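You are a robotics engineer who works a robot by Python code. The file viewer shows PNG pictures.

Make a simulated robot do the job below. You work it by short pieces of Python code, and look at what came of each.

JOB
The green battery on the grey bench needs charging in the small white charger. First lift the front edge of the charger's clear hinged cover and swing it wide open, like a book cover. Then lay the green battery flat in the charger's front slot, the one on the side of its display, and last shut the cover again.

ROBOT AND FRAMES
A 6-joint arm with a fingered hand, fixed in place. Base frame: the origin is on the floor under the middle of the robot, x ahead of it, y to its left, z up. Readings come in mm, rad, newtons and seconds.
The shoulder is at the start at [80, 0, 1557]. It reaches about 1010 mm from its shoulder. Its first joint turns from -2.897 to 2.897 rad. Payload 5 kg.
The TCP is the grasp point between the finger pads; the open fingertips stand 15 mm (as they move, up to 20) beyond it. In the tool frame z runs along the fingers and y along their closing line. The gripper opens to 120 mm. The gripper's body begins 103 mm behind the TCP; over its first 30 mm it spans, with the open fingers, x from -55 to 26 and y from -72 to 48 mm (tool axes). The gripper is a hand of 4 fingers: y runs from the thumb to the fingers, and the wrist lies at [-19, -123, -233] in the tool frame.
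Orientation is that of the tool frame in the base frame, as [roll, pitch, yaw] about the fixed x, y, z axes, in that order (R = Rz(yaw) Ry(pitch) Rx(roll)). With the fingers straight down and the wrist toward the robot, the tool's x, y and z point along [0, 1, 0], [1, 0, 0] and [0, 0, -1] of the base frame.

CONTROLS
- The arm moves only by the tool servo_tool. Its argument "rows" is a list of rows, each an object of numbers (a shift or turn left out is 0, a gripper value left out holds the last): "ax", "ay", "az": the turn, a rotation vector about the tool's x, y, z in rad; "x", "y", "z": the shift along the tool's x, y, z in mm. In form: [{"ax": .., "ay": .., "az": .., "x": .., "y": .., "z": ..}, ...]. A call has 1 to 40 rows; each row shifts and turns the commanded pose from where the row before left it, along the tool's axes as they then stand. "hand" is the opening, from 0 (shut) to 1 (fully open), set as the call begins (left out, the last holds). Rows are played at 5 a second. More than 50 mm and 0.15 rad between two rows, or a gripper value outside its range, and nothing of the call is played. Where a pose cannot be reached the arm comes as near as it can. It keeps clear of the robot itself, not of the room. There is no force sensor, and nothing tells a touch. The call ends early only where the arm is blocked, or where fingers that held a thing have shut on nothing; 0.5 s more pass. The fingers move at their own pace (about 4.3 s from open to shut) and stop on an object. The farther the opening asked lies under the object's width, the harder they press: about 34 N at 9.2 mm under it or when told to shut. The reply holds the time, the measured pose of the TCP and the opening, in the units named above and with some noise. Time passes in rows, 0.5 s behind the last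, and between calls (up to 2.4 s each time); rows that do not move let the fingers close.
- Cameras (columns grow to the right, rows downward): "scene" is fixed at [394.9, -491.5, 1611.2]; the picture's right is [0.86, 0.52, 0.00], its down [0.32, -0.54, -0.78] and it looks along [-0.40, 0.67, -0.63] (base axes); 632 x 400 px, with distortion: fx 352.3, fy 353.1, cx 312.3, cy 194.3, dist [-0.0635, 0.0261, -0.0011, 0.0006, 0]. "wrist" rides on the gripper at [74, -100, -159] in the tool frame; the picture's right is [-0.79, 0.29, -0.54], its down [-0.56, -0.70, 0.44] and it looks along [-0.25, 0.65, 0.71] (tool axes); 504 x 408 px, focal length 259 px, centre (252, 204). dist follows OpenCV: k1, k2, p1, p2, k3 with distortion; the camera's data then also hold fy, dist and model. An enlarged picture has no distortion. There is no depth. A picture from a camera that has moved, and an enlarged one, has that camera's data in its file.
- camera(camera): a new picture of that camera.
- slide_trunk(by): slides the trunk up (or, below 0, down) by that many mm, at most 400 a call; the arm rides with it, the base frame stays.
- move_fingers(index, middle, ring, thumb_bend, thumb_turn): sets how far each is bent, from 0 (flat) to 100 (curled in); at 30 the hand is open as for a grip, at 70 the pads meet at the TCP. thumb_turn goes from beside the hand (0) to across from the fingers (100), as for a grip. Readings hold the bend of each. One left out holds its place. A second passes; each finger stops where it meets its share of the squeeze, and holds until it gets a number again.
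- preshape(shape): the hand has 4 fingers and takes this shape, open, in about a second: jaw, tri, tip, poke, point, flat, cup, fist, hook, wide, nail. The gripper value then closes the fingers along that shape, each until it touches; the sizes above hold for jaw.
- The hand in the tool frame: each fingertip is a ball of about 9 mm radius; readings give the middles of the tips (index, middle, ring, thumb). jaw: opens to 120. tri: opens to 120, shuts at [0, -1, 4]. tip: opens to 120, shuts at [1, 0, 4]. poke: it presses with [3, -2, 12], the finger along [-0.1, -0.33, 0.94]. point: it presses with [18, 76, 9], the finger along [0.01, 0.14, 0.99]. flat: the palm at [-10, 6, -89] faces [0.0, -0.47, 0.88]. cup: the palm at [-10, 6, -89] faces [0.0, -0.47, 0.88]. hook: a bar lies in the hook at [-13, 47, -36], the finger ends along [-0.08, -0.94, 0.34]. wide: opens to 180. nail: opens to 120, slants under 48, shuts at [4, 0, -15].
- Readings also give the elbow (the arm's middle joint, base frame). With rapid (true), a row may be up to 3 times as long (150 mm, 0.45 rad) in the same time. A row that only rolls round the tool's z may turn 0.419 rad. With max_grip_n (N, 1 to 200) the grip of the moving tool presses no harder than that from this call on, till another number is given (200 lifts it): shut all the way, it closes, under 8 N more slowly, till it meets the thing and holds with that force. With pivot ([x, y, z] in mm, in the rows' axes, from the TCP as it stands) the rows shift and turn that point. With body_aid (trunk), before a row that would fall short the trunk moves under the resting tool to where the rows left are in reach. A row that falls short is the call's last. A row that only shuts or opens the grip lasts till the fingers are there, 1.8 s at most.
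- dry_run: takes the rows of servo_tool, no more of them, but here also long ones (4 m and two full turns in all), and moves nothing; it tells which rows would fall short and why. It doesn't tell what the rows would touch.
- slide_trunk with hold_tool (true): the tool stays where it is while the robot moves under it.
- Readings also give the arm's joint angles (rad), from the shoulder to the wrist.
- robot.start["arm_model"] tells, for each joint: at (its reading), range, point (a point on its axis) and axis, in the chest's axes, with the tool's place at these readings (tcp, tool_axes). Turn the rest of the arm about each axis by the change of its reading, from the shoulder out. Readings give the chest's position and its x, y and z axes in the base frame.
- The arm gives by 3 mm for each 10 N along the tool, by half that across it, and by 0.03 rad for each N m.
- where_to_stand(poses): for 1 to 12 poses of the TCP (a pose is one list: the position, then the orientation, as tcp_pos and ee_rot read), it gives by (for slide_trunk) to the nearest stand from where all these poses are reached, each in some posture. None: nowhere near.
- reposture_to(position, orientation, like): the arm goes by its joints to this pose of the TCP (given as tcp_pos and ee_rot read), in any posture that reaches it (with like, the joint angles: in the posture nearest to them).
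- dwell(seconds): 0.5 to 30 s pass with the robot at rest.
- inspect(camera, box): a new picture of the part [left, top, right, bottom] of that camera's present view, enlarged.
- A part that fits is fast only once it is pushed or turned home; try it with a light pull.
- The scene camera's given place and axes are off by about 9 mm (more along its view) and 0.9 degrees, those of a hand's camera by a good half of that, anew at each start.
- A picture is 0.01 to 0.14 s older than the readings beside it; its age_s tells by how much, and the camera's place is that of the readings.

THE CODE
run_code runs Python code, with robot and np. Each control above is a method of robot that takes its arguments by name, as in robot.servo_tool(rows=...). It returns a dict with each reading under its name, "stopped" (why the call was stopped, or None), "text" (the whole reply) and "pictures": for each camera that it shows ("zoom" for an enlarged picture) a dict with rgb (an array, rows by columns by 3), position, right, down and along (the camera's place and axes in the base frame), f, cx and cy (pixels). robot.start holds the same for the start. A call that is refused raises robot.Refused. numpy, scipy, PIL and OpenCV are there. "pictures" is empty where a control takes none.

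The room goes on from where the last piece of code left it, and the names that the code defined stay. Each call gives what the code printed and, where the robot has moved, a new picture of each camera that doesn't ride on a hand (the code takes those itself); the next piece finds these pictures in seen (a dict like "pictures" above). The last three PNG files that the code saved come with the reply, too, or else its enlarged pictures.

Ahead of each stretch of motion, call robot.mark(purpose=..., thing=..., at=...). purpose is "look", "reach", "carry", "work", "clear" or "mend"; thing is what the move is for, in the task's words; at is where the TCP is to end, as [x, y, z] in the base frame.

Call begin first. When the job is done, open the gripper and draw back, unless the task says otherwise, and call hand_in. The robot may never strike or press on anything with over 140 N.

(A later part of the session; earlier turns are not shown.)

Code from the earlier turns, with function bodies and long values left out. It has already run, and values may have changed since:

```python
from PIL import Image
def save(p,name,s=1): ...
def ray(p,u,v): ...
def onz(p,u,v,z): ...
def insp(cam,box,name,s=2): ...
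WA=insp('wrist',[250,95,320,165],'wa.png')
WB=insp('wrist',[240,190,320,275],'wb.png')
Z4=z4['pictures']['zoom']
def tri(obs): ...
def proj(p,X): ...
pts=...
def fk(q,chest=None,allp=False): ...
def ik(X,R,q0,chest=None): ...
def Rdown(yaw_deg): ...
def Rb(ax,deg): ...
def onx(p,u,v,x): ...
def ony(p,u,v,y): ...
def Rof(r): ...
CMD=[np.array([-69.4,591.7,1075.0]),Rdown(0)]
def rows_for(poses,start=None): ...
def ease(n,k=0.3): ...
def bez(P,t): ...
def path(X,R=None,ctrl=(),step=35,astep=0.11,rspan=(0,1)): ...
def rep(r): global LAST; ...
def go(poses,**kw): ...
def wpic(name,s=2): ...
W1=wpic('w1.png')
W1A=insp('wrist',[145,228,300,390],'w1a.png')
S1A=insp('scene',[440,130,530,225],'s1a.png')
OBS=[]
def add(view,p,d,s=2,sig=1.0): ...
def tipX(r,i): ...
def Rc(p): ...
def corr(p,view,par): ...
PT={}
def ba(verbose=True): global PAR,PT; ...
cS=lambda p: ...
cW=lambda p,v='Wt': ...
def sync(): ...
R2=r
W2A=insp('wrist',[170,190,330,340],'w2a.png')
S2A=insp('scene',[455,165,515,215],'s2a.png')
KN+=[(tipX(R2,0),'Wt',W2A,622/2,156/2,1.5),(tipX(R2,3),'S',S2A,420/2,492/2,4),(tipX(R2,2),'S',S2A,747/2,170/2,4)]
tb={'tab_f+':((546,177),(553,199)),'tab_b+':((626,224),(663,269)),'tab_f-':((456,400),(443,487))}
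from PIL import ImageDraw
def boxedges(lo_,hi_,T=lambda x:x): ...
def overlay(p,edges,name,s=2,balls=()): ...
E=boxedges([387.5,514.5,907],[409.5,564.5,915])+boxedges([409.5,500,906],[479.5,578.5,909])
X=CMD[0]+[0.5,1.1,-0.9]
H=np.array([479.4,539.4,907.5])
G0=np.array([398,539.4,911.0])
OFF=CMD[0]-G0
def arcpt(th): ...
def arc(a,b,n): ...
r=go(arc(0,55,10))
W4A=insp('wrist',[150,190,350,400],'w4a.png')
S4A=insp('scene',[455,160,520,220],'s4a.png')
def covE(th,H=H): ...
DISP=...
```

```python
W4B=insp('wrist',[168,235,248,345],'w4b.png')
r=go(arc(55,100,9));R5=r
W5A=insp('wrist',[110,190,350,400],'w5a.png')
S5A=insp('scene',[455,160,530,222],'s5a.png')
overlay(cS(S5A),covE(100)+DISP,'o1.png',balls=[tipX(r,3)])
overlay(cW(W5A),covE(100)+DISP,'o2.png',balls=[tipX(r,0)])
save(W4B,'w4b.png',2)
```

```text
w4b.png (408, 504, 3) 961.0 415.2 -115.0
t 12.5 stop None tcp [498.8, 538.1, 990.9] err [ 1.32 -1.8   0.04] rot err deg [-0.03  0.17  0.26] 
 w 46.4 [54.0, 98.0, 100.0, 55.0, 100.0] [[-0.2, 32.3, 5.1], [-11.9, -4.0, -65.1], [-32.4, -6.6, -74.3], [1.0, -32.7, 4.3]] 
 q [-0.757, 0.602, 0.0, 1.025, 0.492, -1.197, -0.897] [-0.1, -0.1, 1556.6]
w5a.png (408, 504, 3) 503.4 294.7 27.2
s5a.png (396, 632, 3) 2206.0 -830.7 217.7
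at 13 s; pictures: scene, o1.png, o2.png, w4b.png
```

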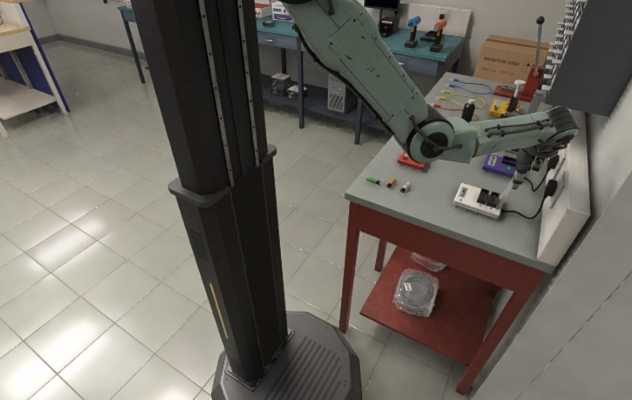

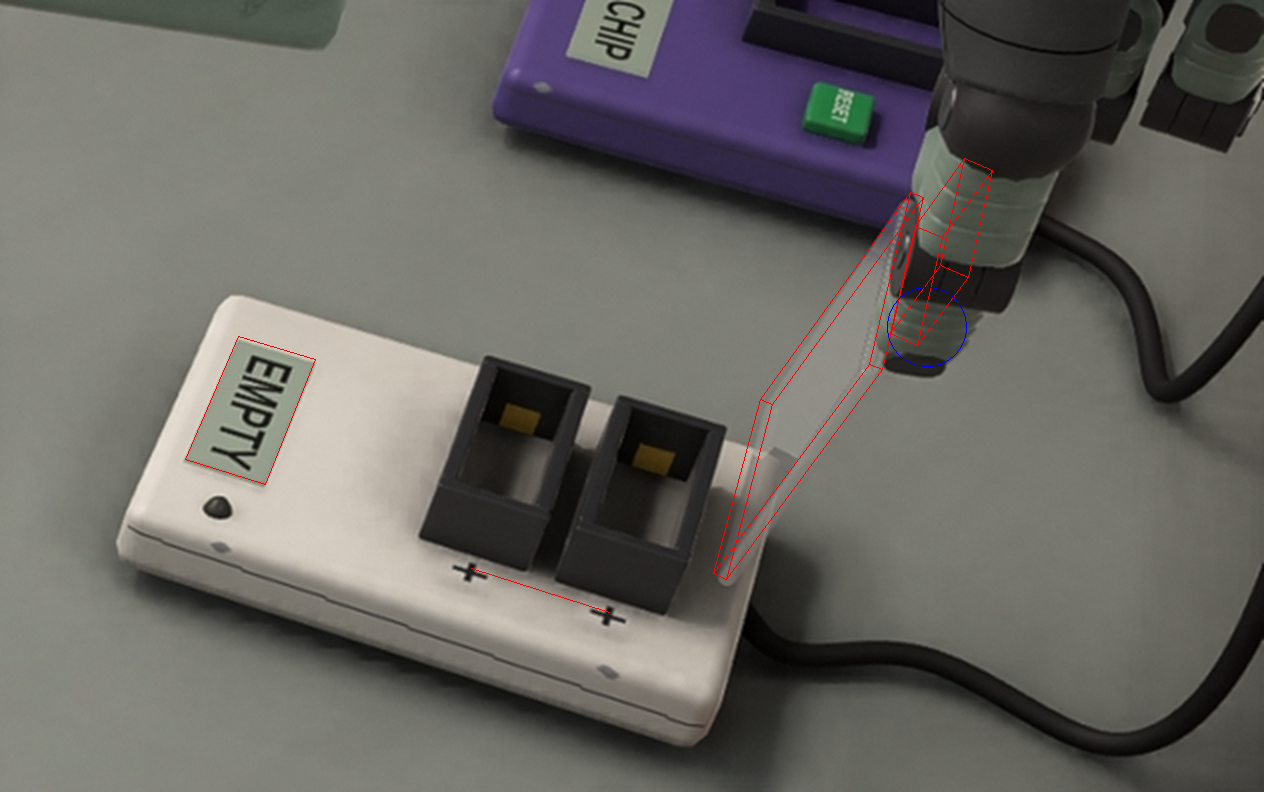

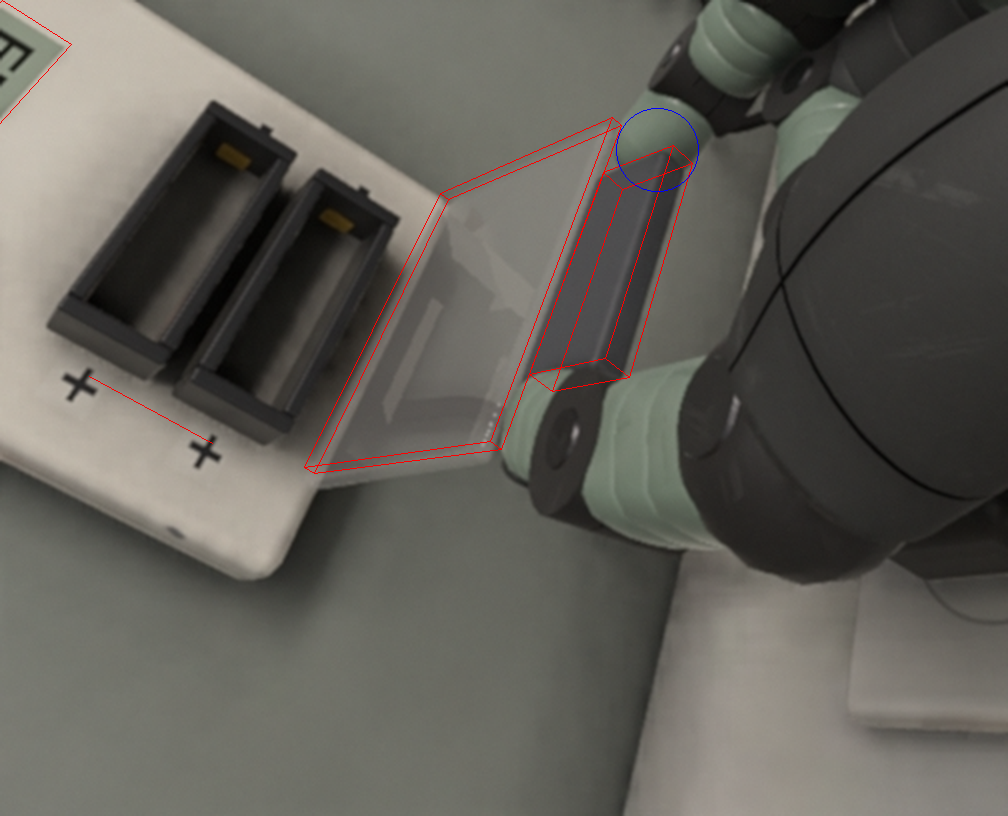

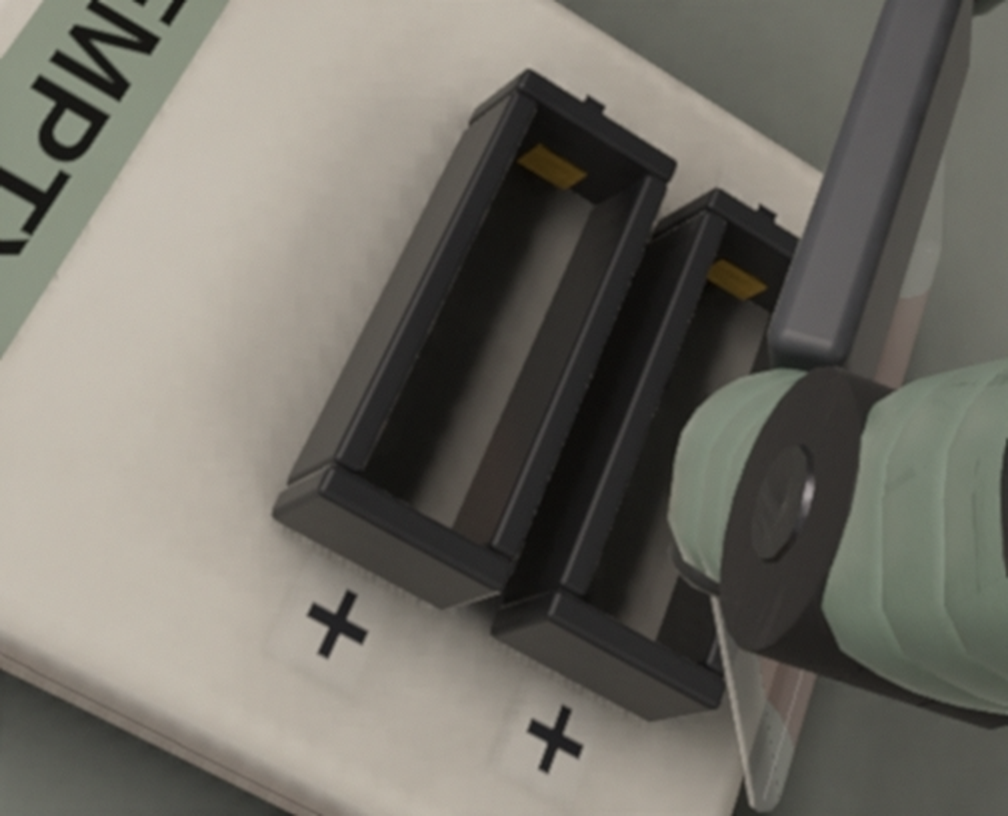

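```python
add('W4',W4A,{'disp_f+':(141,119),'disp_b+':(207,159),'disp_b-':(76,363)})
add('W4',W4B,{'plus1':(337,624),'plus2':(555,739),'slot_f-bot':(273,516),'s_f-':(333,463),'s_f+':(528,69),'s_b+':(677,165)})
OBS[:]=[o for o in OBS if o[0]!='s_f-']
add('W4',W4B,{'s_f-':(321,493),'s_b-':(502,589)})
add('W5',W5A,{'plus1':(79,385),'plus2':(205,452),'disp_b+':(66,46),'screw2':(176,532),'slot_f-bot':(46,324),'s_f+':(213,100),'s_b+':(296,153)})
add('S',S5A,{'s_f+':(485,356),'s_b+':(591,386),'s_f-':(439,484),'s_b-':(549,517)})
ba()
print('plug top front', tri([(cS(S1A),1185/2,412/2),(cW(W1,'W1'),878/2,686/2)]))
print('plug',tri([(cS(S1A),1192/2,480/2),(cW(W1,'W1'),860/2,731/2)]))
S5B=insp('scene',[468,180,510,212],'s5b.png')
E=boxedges([415,508.5,887.4],[441.5,570.5,904])+boxedges([418.5,512.5,887.4],[438,566.5,904])
overlay(cS(S5B),E,'o1.png');overlay(cW(W4B,'W4'),E,'o2.png')
```

```text
rms 0.4841128895271971 max 1.6825655124500258
S [ 9.04  4.97 13.17  0.13  0.2   0.5 ]
W [-5.77  0.24  2.55 -0.02 -0.06  0.11]
W0 [-0.13 -0.04 -0.05 -0.   -0.01  0.01]
W1 [-0.27  0.54 -0.73 -0.12 -0.09  0.02]
W2 [ 0.12  0.6   0.05 -0.08  0.01 -0.02]
W4 [ 0.18 -0.31  0.1   0.04  0.05  0.02]
W5 [ 0.31 -0.18  0.56  0.06  0.08 -0.03]
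disp_f+ [357.68 568.42 887.82]
disp_b+ [377.28 568.29 887.81]
disp_b- [377.12 508.65 887.75]
disp_f- [357.37 508.7  887.77]
led [368.63 493.58 888.57]
plus1 [427.94 500.23 887.79]
cov_f+ [409.93 577.18 909.28]
cov_b+ [479.3  577.39 908.97]
cov_b- [478.54 499.17 909.65]
cov_f- [409.46 499.48 909.35]
slot_f-bot [414.56 507.61 888.36]
plus2 [460.   500.11 887.8 ]
screw1 [372.68 484.21 883.89]
screw2 [463.76 483.54 883.94]
r_f+ [124.27 712.29 884.63]
r_b+ [146.25 712.19 884.66]
r_b- [146.03 657.09 884.66]
r_f- [124.1  657.15 884.65]
r_plus [188.56 631.55 884.65]
g- [ 55.41 472.39 869.49]
g+ [103.11 469.79 869.62]
r_s1 [123.74 619.93 879.98]
r_s2 [195.01 619.43 880.21]
p_s1 [406.57 739.23 883.41]
p_b- [432.   754.15 886.58]
s_f+ [415.08 569.71 902.87]
s_b+ [440.24 568.94 903.67]
s_f- [414.83 507.57 904.3 ]
s_b- [440.09 507.95 904.01]
kn Wt [-1.46 -5.05]
kn Wt [-1.85 -0.51]
kn S [2.2  1.72]
kn S [1.04 1.63]
kn S [1.13 2.65]
kn Wt [0.32 1.2 ]
kn S [4.55 0.81]
kn S [ 1.59 -0.29]
plug top front (array([ 579.25,  553.04, 1009.34]), [0.7, 0.7])
plug (array([587.79, 536.84, 993.61]), [0.4, 0.4])
s5b.png (396, 632, 3) 4287.5 -1866.3 175.5
at 13 s; pictures: s5b.png, o1.png, o2.png
```

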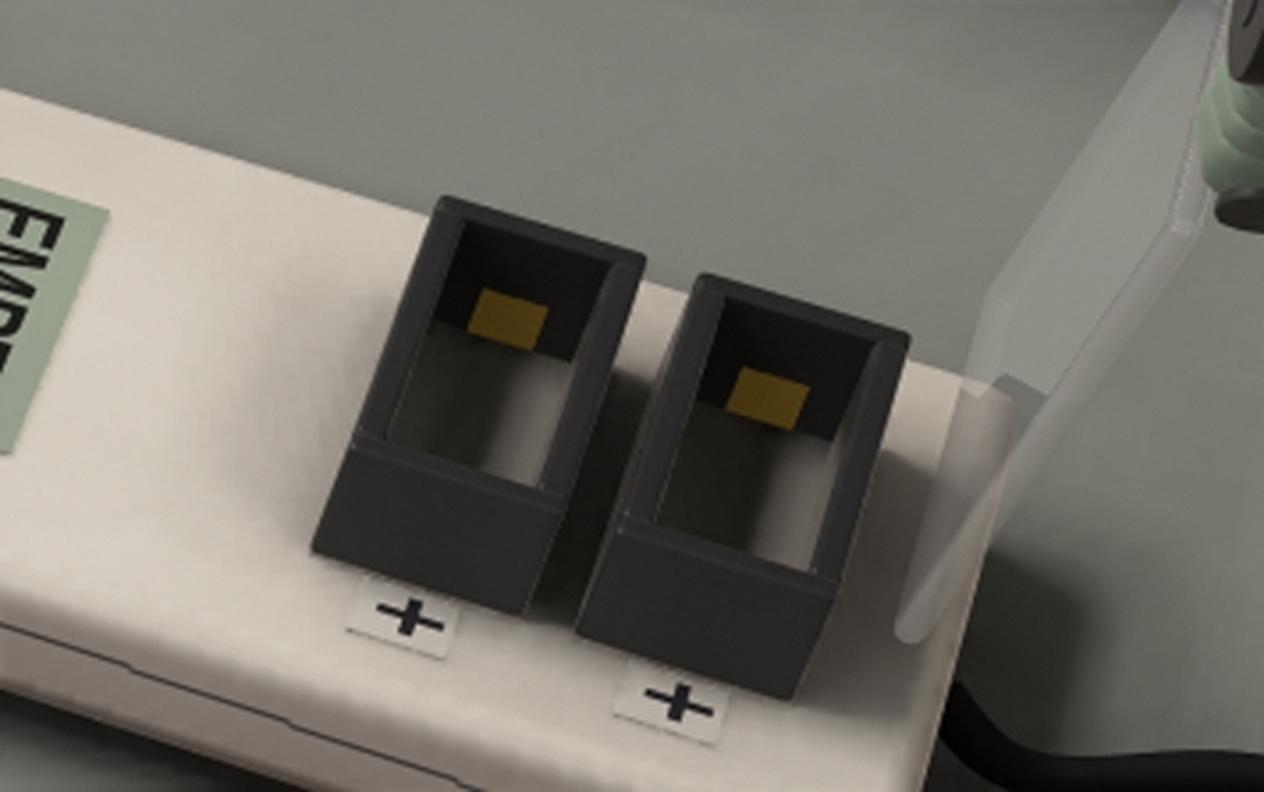

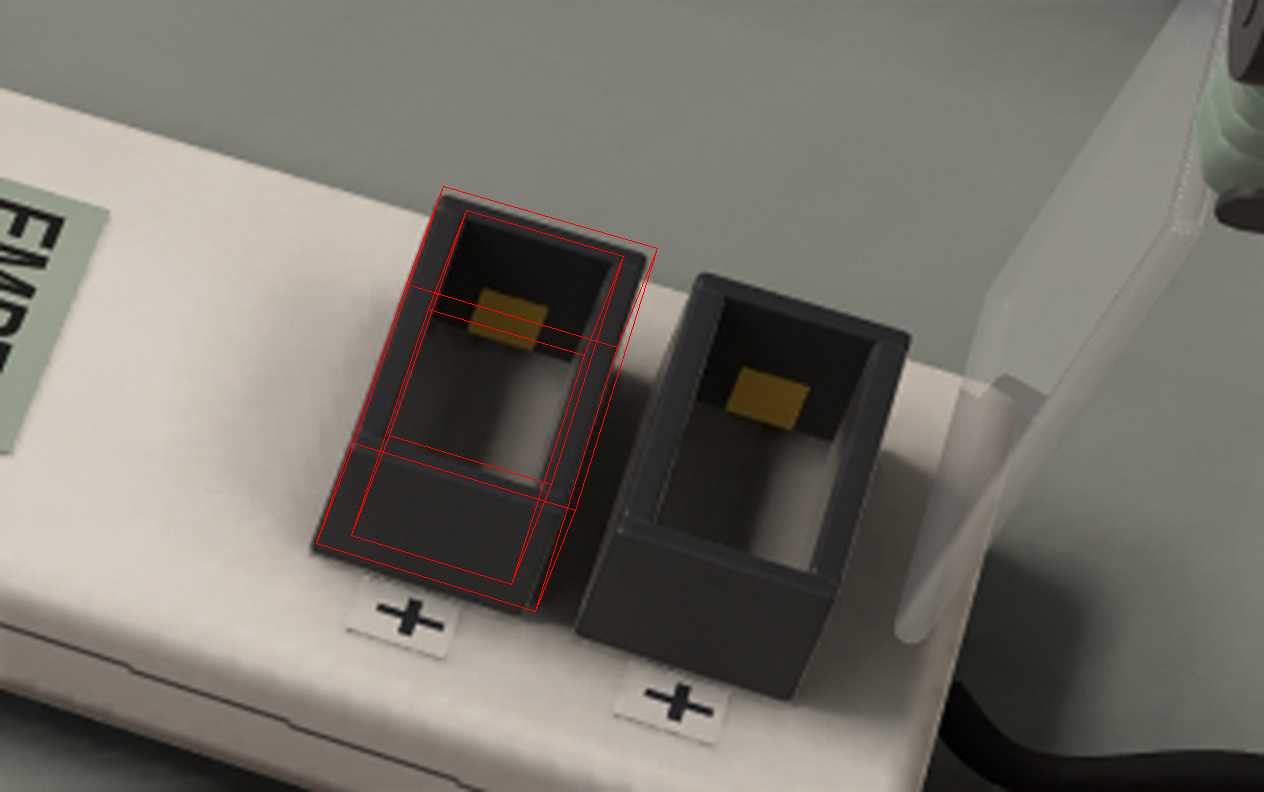

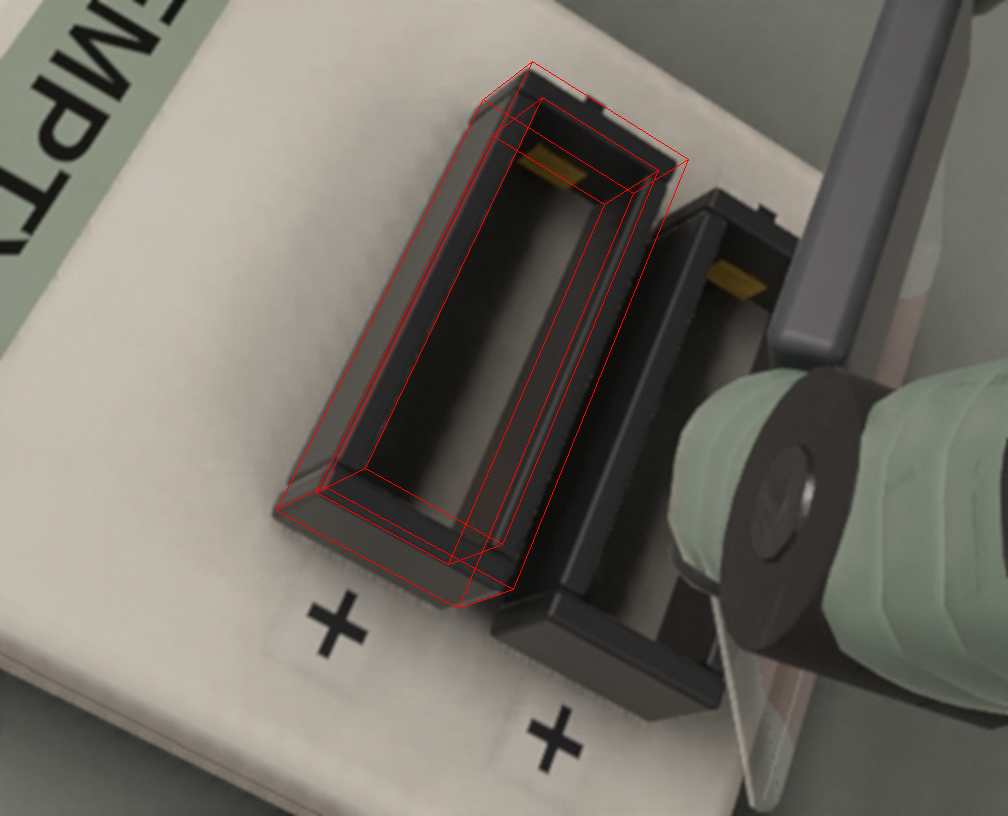

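```python
robot.mark(purpose='work',thing="charger's cover",at=[float(v) for v in arcpt(109)])
r=go(arc(100,109,4));R6=r
W6A=insp('wrist',[110,190,350,400],'w6a.png')
S6A=insp('scene',[455,160,530,222],'s6a.png')
overlay(cS(S6A),covE(110)+DISP,'o1.png',balls=[tipX(r,3)])
overlay(cS(S5A),covE(100)+DISP,'o2.png',balls=[tipX(R5,3)])
save(W6A,'w6a.png',2)
```

```text
t 13.8 stop None tcp [509.5, 538.4, 986.6] err [-0.21 -1.5  -0.53] rot err deg [-0.03  0.11  0.15] 
 w 46.4 [54.0, 98.0, 100.0, 55.0, 100.0] [[-0.2, 32.3, 5.1], [-11.9, -4.0, -65.1], [-32.4, -6.6, -74.3], [1.0, -32.7, 4.3]] 
 q [-0.744, 0.632, 0.0, 0.96, 0.504, -1.173, -0.929] [-0.8, -0.3, 1556.6]
w6a.png (408, 504, 3) 503.4 294.7 27.2
s6a.png (396, 632, 3) 2206.0 -830.7 217.7
at 14 s; pictures: scene, o1.png, o2.png, w6a.png
```

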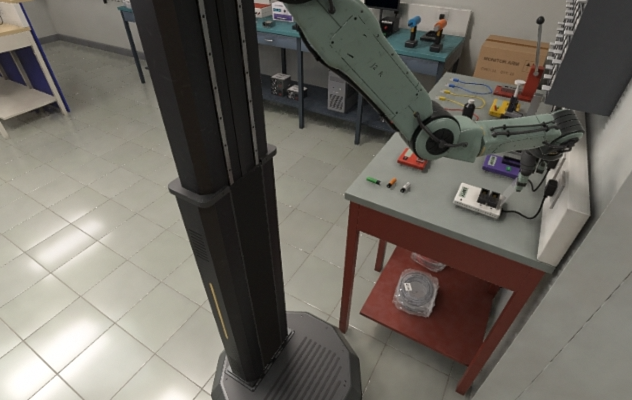

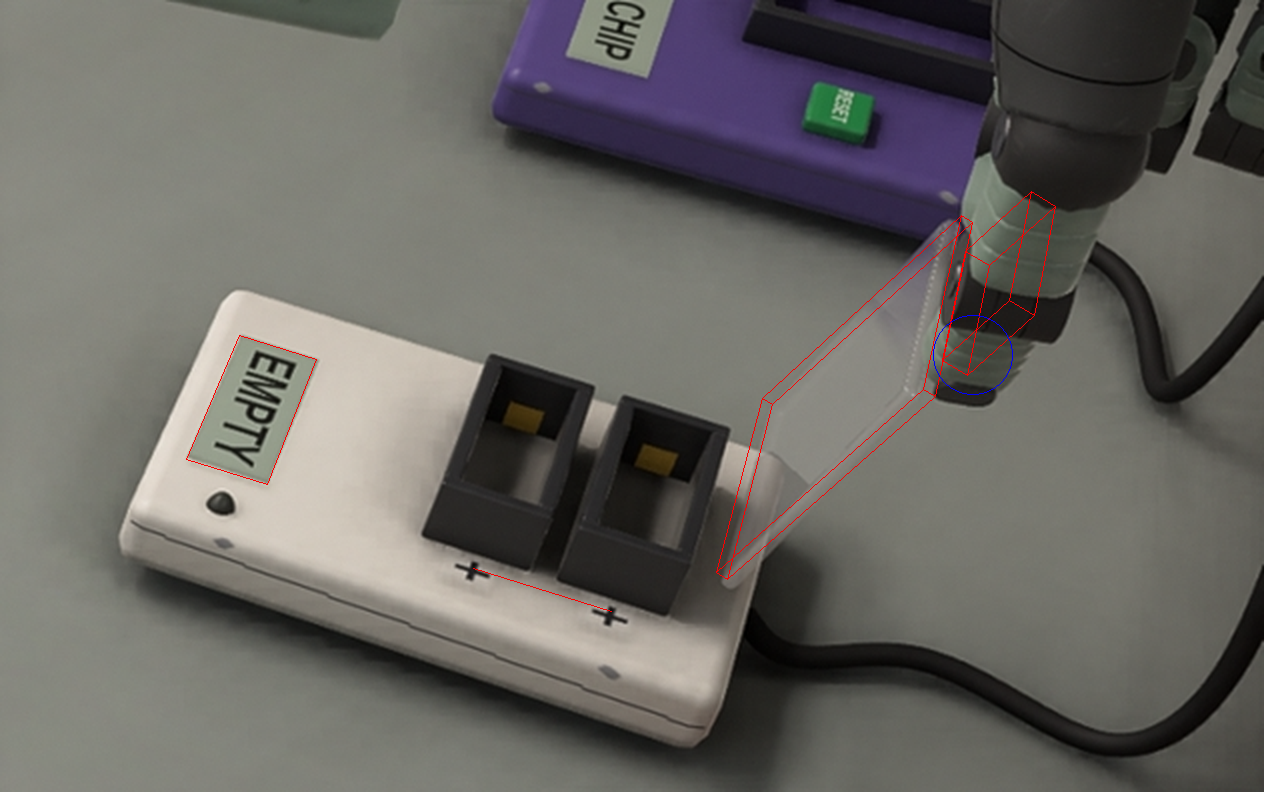

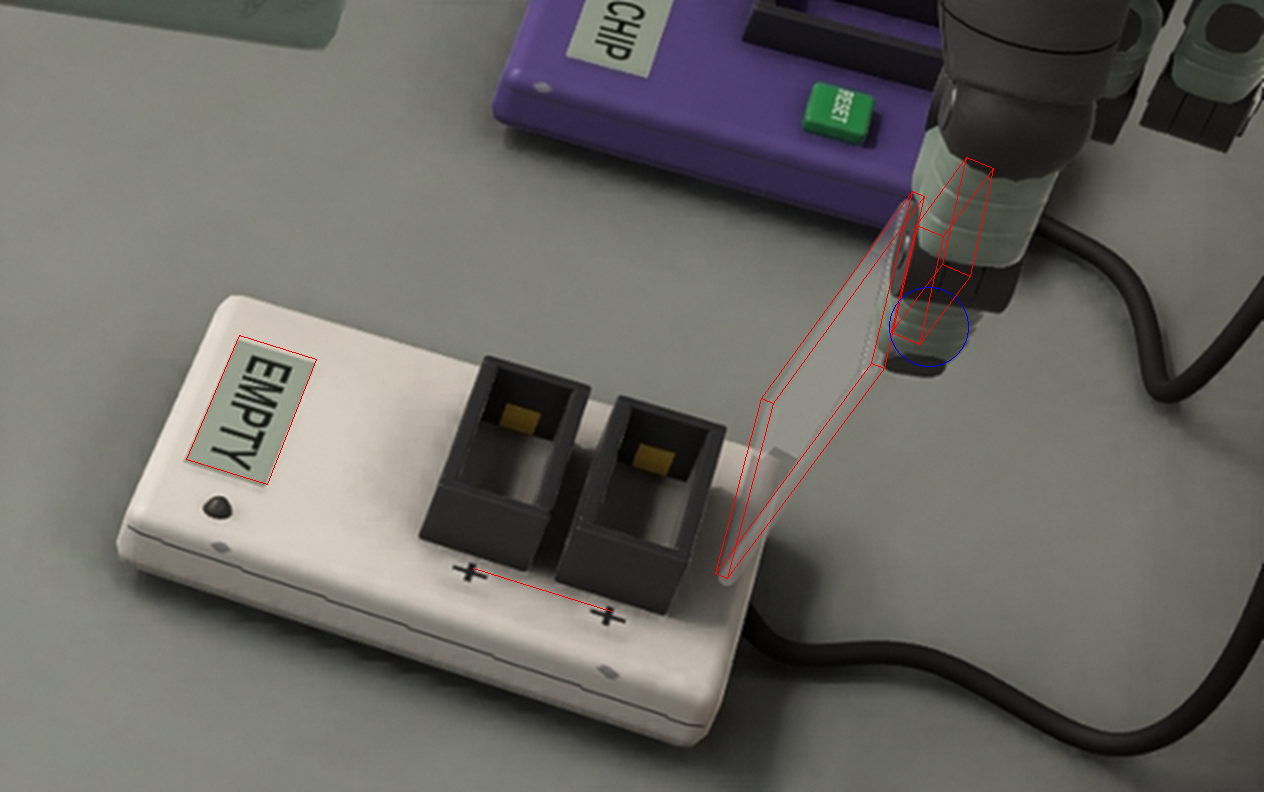

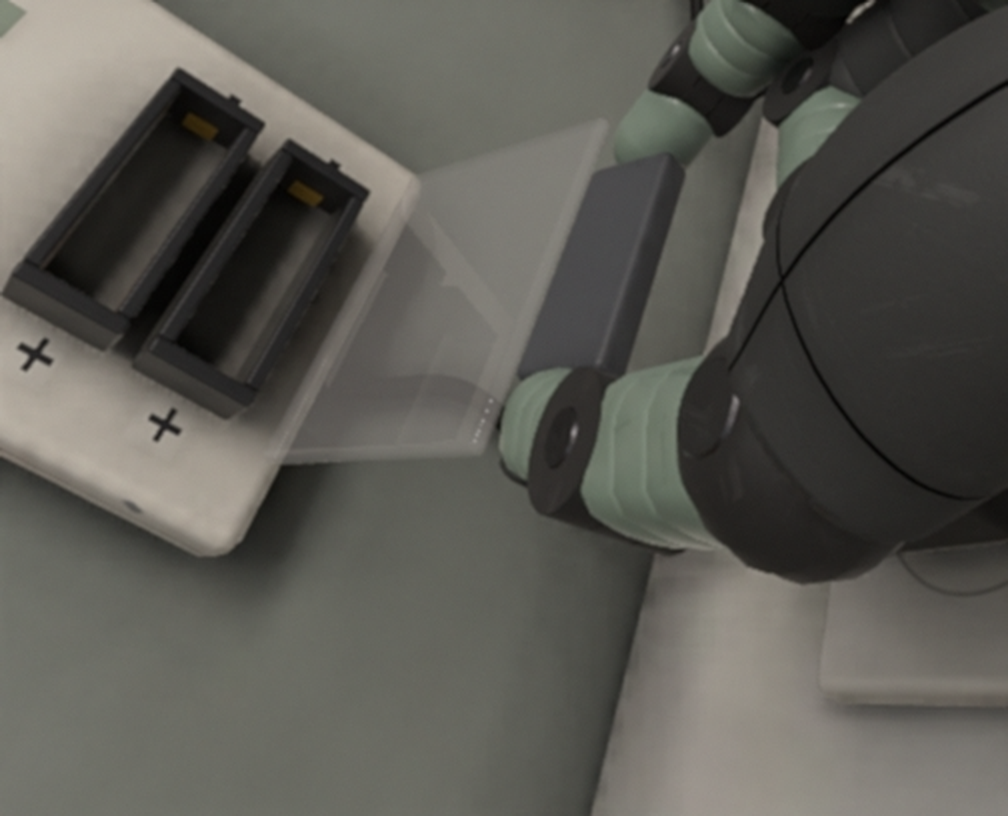

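```python
robot.mark(purpose='clear',thing="charger's cover",at=[float(v) for v in arcpt(107.5)])
r=go([(arcpt(107.5),Rdown(90))]*2,hand=0.55);R7=r
W7A=insp('wrist',[110,190,350,400],'w7a.png')
S7A=insp('scene',[455,160,530,222],'s7a.png')
overlay(cS(S7A),covE(108)+DISP,'o1.png',balls=[tipX(r,3)])
Pb=path([79,471,925],Rdown(87),ctrl=[[520,540,1060],[400,530,1040],[79,471,1030]],step=38)
print(len(Pb));print(np.array([p[0] for p in Pb]))
print(robot.dry_run(rows=rows_for(Pb+[(np.array([79,471,878.]),Rdown(87))]))['text'])
```

```text
t 14.7 stop None tcp [507.7, 537.6, 985.7] err [-0.02 -2.3  -2.18] rot err deg [-0.03  0.11  0.15] 
 w 52.2 [52.0, 98.0, 100.0, 53.0, 100.0] [[-0.3, 36.0, 4.6], [-11.9, -4.0, -65.1], [-32.4, -6.6, -74.3], [0.4, -36.2, 3.7]] 
 q [-0.747, 0.625, 0.0, 0.972, 0.501, -1.176, -0.922] [-0.3, -0.2, 1556.6]
w7a.png (408, 504, 3) 503.4 294.7 27.2
s7a.png (396, 632, 3) 2206.0 -830.7 217.7
18
[[ 508.37  539.88  993.27]
 [ 507.15  539.58 1005.61]
 [ 495.55  538.01 1020.74]
 [ 471.19  534.74 1030.42]
 [ 438.23  530.1  1034.89]
 [ 400.66  524.58 1035.72]
 [ 363.08  518.85 1034.18]
 [ 325.63  512.97 1030.98]
 [ 288.34  506.97 1026.38]
 [ 251.26  500.88 1020.37]
 [ 214.5   494.72 1012.74]
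 [ 178.23  488.53 1003.04]
 [ 142.96  482.41  990.38]
 [ 113.49  477.21  975.17]
 [  93.18  473.57  958.55]
 [  82.55  471.65  942.4 ]
 [  79.33  471.06  930.41]
 [  79.    471.    925.  ]]
every row is in reach
fingertips at the last pose, as now bent (base frame): [[82.0, 507.0, 872.0], [91.0, 462.0, 938.0], [112.0, 458.0, 947.0], [77.0, 425.0, 873.0]]
at 15 s; pictures: scene, w7a.png, s7a.png, o1.png
```

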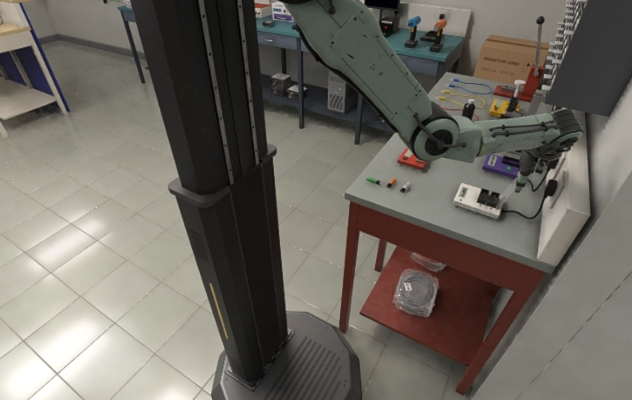

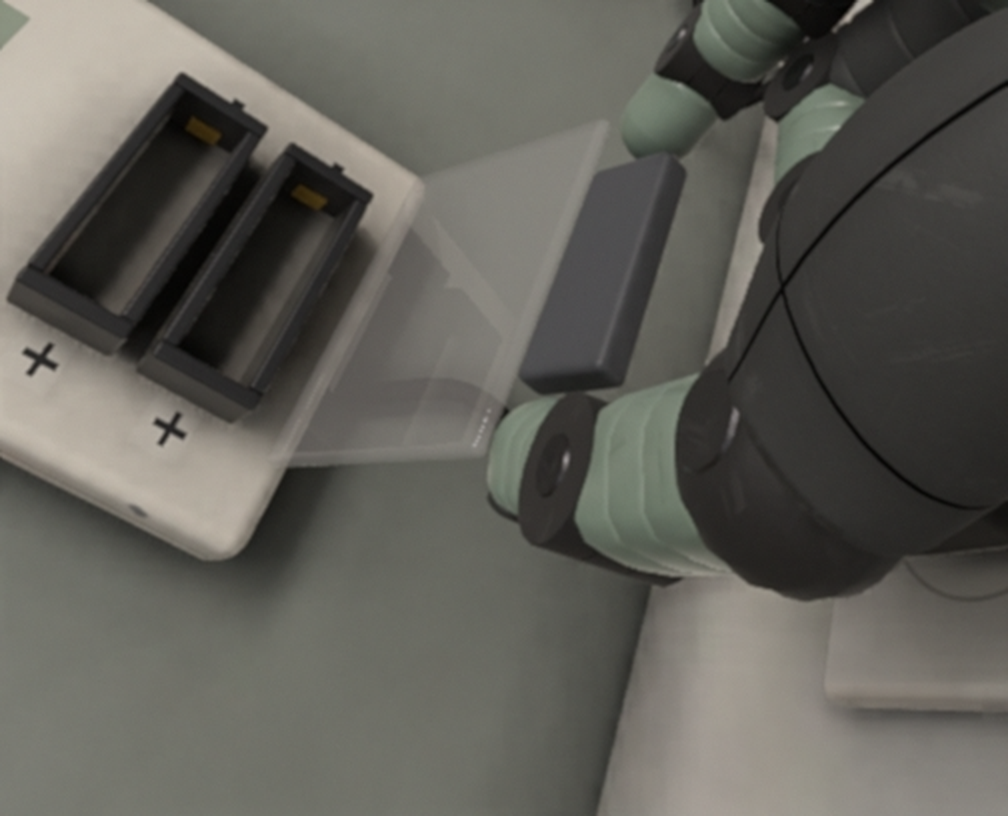

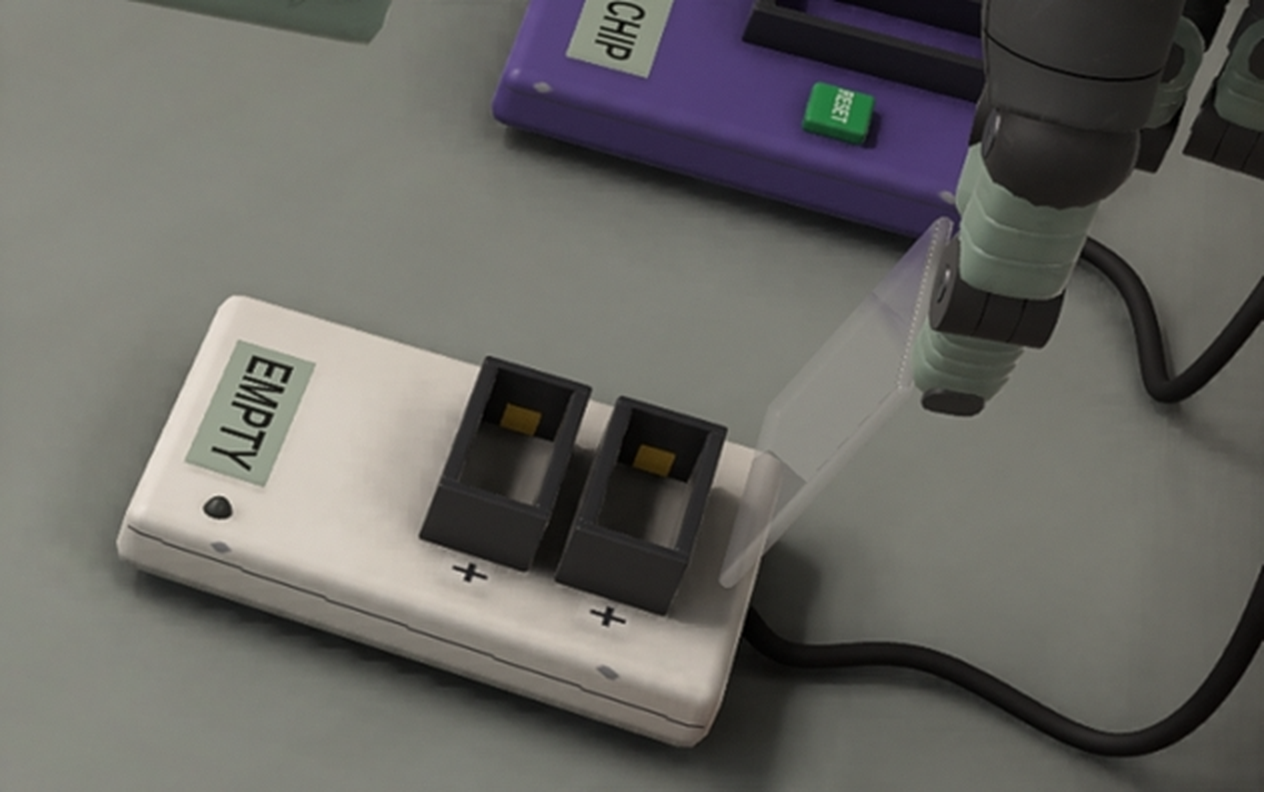

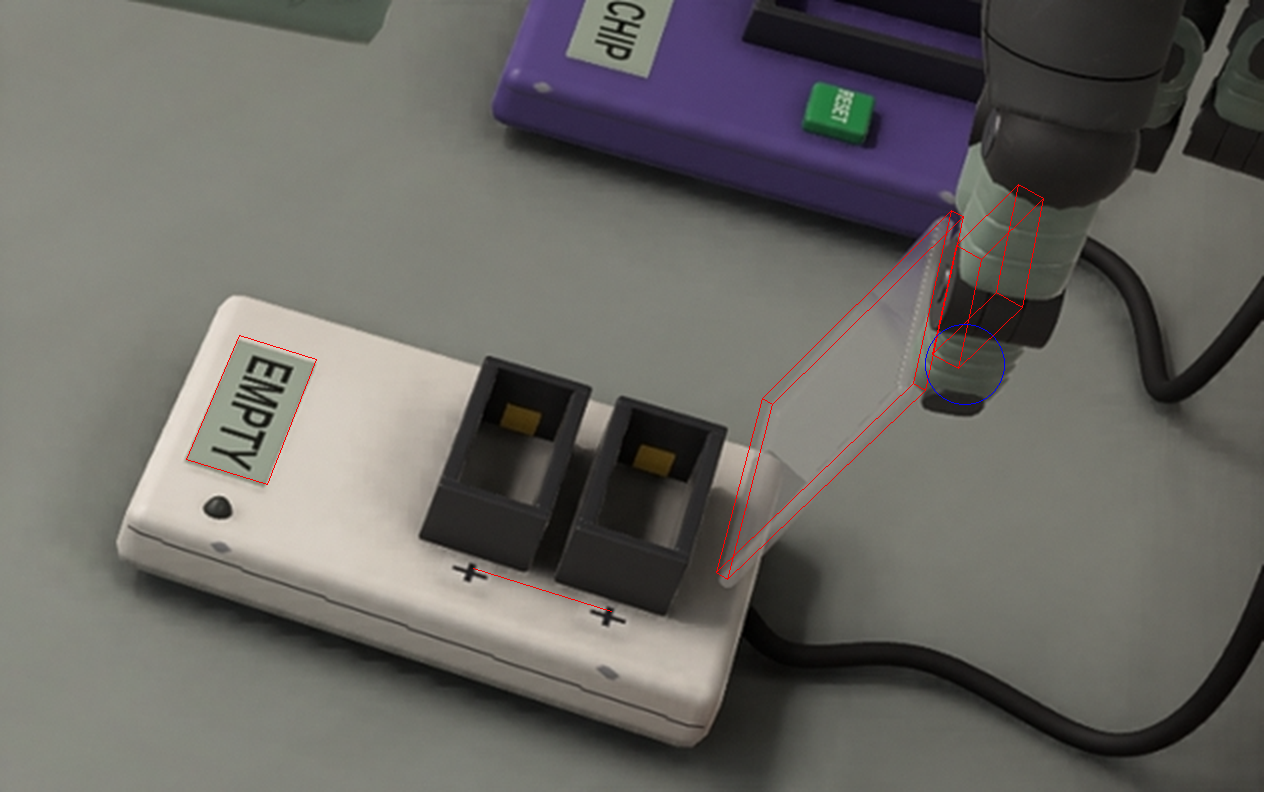

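```python
CMD[0]=CMD[0]+[0,-1.7,-0.3]
robot.mark(purpose='reach',thing="green battery",at=[79,471,878])
r=go(path([79,471,915],Rdown(87),ctrl=[[520,538,1060],[400,530,1040],[79,471,1020]],step=38));R8=r
W8=wpic('w8.png')
W8A=insp('wrist',[205,230,295,320],'w8a.png')
S8A=insp('scene',[350,150,420,200],'s8a.png')
```

```text
t 18.9 stop None tcp [79.6, 469.4, 914.6] err [ 0.6 -1.6 -0.4] rot err deg [-0.32  0.07  0.5 ] 
 w 66.1 [48.0, 93.0, 95.0, 47.0, 100.0] [[-0.3, 41.3, 5.5], [-12.1, -4.0, -55.8], [-32.4, -8.2, -65.9], [0.2, -44.1, 4.8]] 
 q [-1.532, -0.082, 0.0, 1.768, -0.003, -1.045, 0.005] [-0.4, -0.2, 1556.6]
w8a.png (408, 504, 3) 1174.5 261.1 -117.9
s8a.png (396, 632, 3) 2778.6 -260.2 350.2
at 19 s; pictures: scene, w8.png, w8a.png, s8a.png
```

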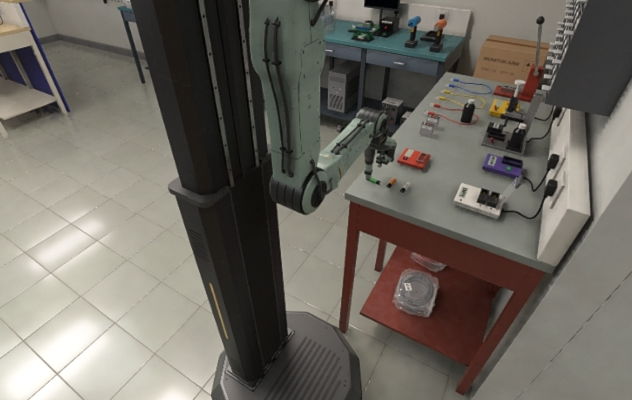

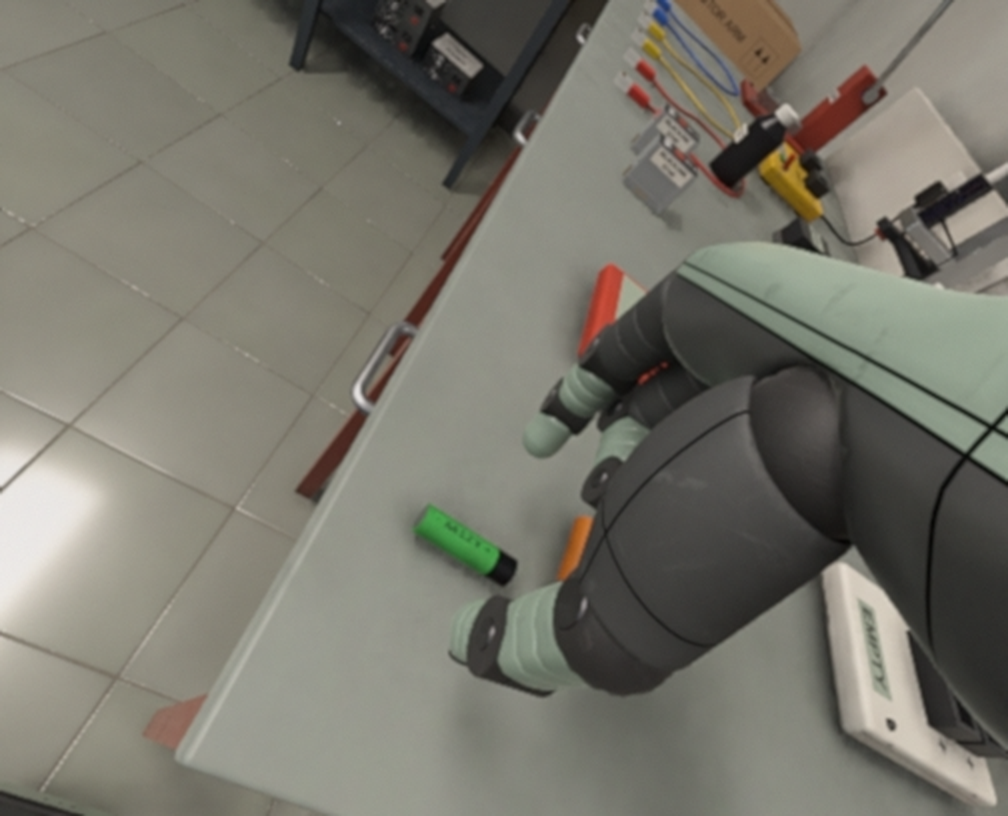

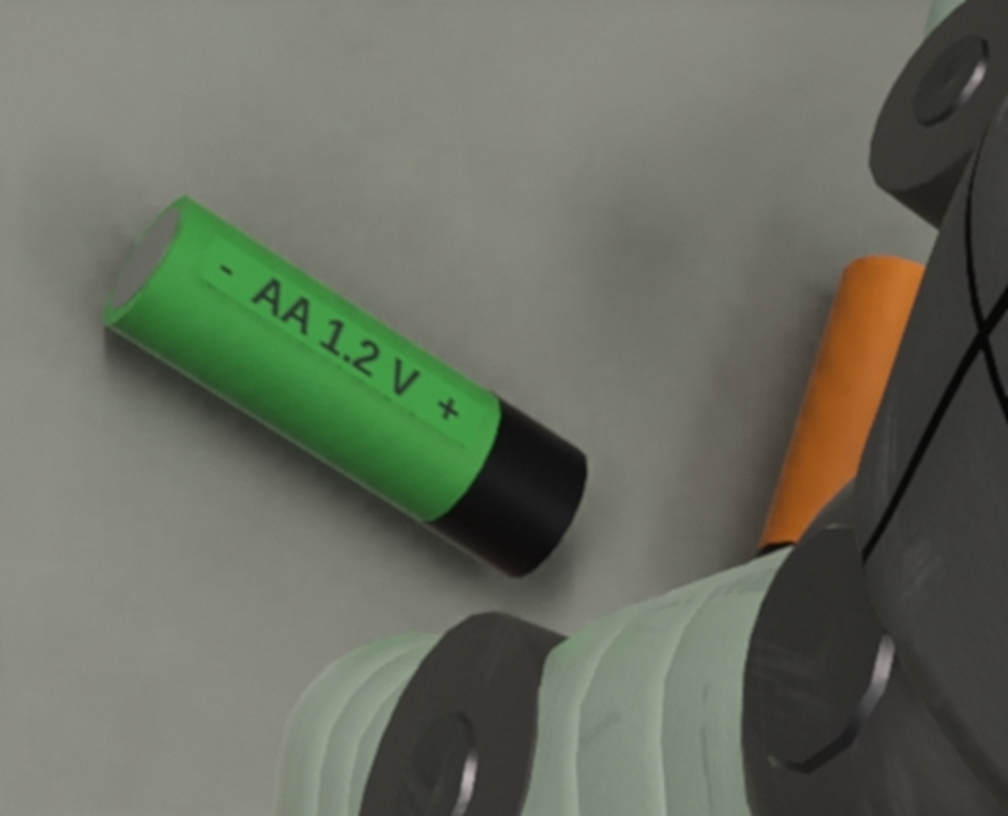

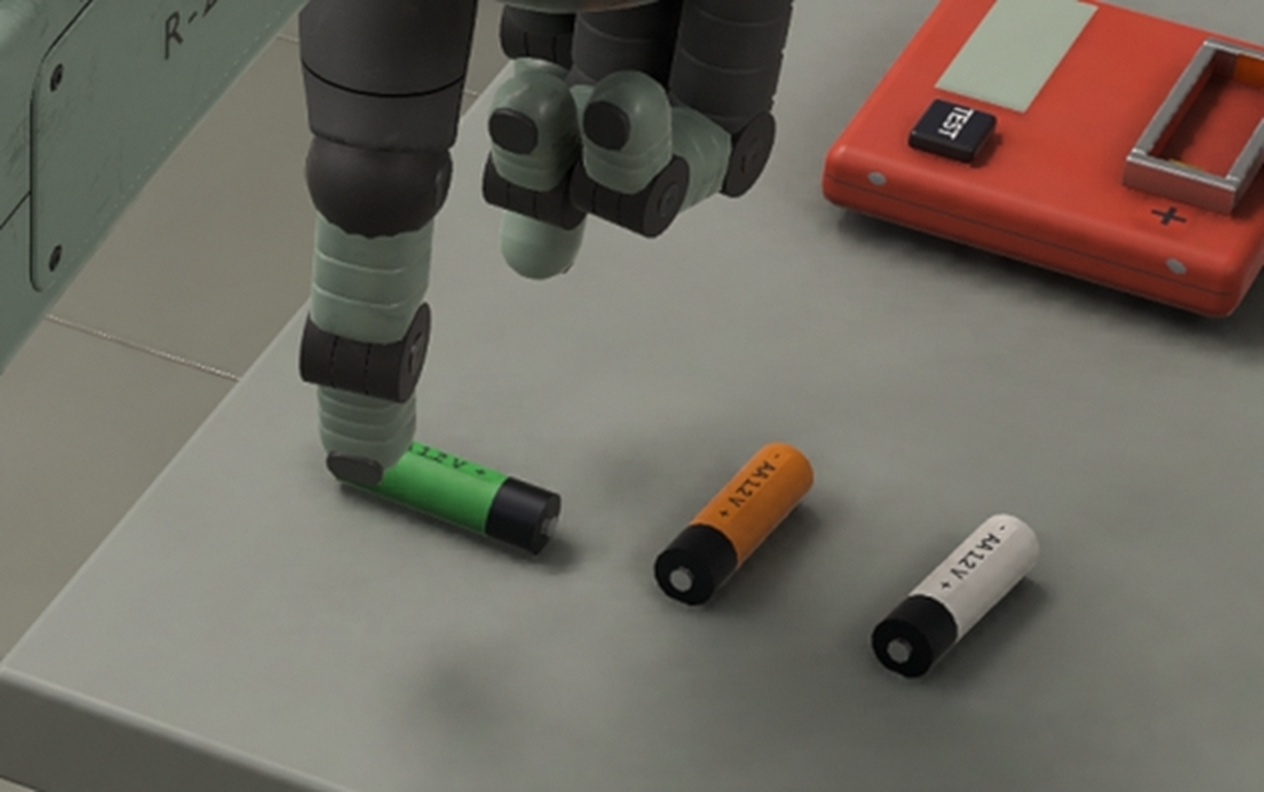

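```python
add('W8',W8A,{'g-':(146,262),'gl+':(448,408),'gl-':(226,270)});add('W8',W8A,{'g+':(546,514)},sig=3)
add('W0',WB,{'gl+':(447,594),'gl-':(408,710)});add('S',S8A,{'gl+':(481,473),'r_f-':(936,88),'r_b-':(1026,112)})
add('W8',W8,{'led':(891,724)},sig=0.7)
KN+=[(tipX(R8,0),'S',S8A,537/2,240/2,2),(tipX(R8,3),'S',S8A,364/2,440/2,3)]
ba()
def cylE(a,b,r=7.25):
    a=np.array(a,float);b=np.array(b,float);d=(b-a)/np.linalg.norm(b-a);u=np.cross(d,[0,0,1.]);u/=np.linalg.norm(u);v=np.cross(d,u)
    T=np.linspace(0,2*np.pi,25);C=[r*(u*np.cos(t)+v*np.sin(t)) for t in T]
    return [(e+c1,e+c2) for e in (a,b) for c1,c2 in zip(C,C[1:])]+[(a,b)]
overlay(cW(W8A,'W8'),cylE(PT['g-'],PT['g+']),'o1.png');overlay(cS(S8A),cylE(PT['g-'],PT['g+']),'o2.png',balls=[tipX(R8,i) for i in range(4)])
d=PT['g+']-PT['g-'];print((PT['g+']+PT['g-'])/2,np.linalg.norm(d),np.degrees(np.arctan2(d[1],d[0])))
d=PT['gl+']-PT['gl-'];print(np.degrees(np.arctan2(d[1],d[0])))
```

```text
rms 0.4999038972860627 max 1.9999331454126672
S [12.    4.18 15.65 -0.    0.16  0.32]
W [-5.55  0.81  4.4   0.1  -0.1  -0.06]
W0 [-0.1  -0.07  0.05 -0.   -0.01  0.02]
W1 [-0.33  0.64 -0.73 -0.15 -0.08  0.01]
W2 [ 0.2   0.69 -0.04 -0.08  0.02 -0.02]
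W4 [ 0.18 -0.31  0.06  0.04  0.05  0.02]
W5 [ 0.26 -0.31  0.57  0.08  0.07 -0.02]
W8 [-0.02 -0.15  0.11  0.05 -0.03 -0.02]
disp_f+ [358.36 568.94 887.21]
disp_b+ [377.91 568.89 887.21]
disp_b- [377.92 509.41 887.18]
disp_f- [358.22 509.38 887.2 ]
led [369.48 494.31 888.06]
plus1 [428.65 501.21 887.27]
cov_f+ [410.4  577.89 908.65]
cov_b+ [479.62 578.41 908.46]
cov_b- [479.05 500.32 909.23]
cov_f- [410.13 500.37 908.82]
slot_f-bot [415.28 508.5  887.86]
plus2 [460.62 501.22 887.29]
screw1 [373.57 485.06 883.3 ]
screw2 [464.42 484.68 883.53]
r_f+ [125.09 711.92 883.49]
r_b+ [147.03 711.89 883.53]
r_b- [147.02 656.87 883.58]
r_f- [125.16 656.82 883.5 ]
r_plus [189.51 631.47 883.56]
g- [ 57.31 471.7  868.2 ]
g+ [105.25 469.07 868.45]
r_s1 [124.69 619.92 878.53]
r_s2 [195.87 619.65 878.88]
p_s1 [406.69 739.68 882.61]
p_b- [432.02 754.66 885.82]
s_f+ [415.58 570.41 902.32]
s_b+ [440.66 569.71 903.16]
s_f- [415.51 508.45 903.8 ]
s_b- [440.68 508.91 903.54]
gl+ [ 88.58 470.18 875.49]
gl- [ 62.53 471.25 875.57]
kn Wt [-1.09 -4.93]
kn Wt [-3.6   1.92]
kn S [0.53 0.62]
kn S [0.9  0.53]
kn S [0.78 1.28]
kn Wt [0.43 1.32]
kn S [2.67 0.33]
kn S [ 0.79 -0.68]
kn S [1.37 3.12]
kn S [ 0.67 -3.06]
[ 81.28 470.38 868.32] 48.017495093244044 -3.138970676354362
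-2.3434494454390715
at 19 s; pictures: o1.png, o2.png
```

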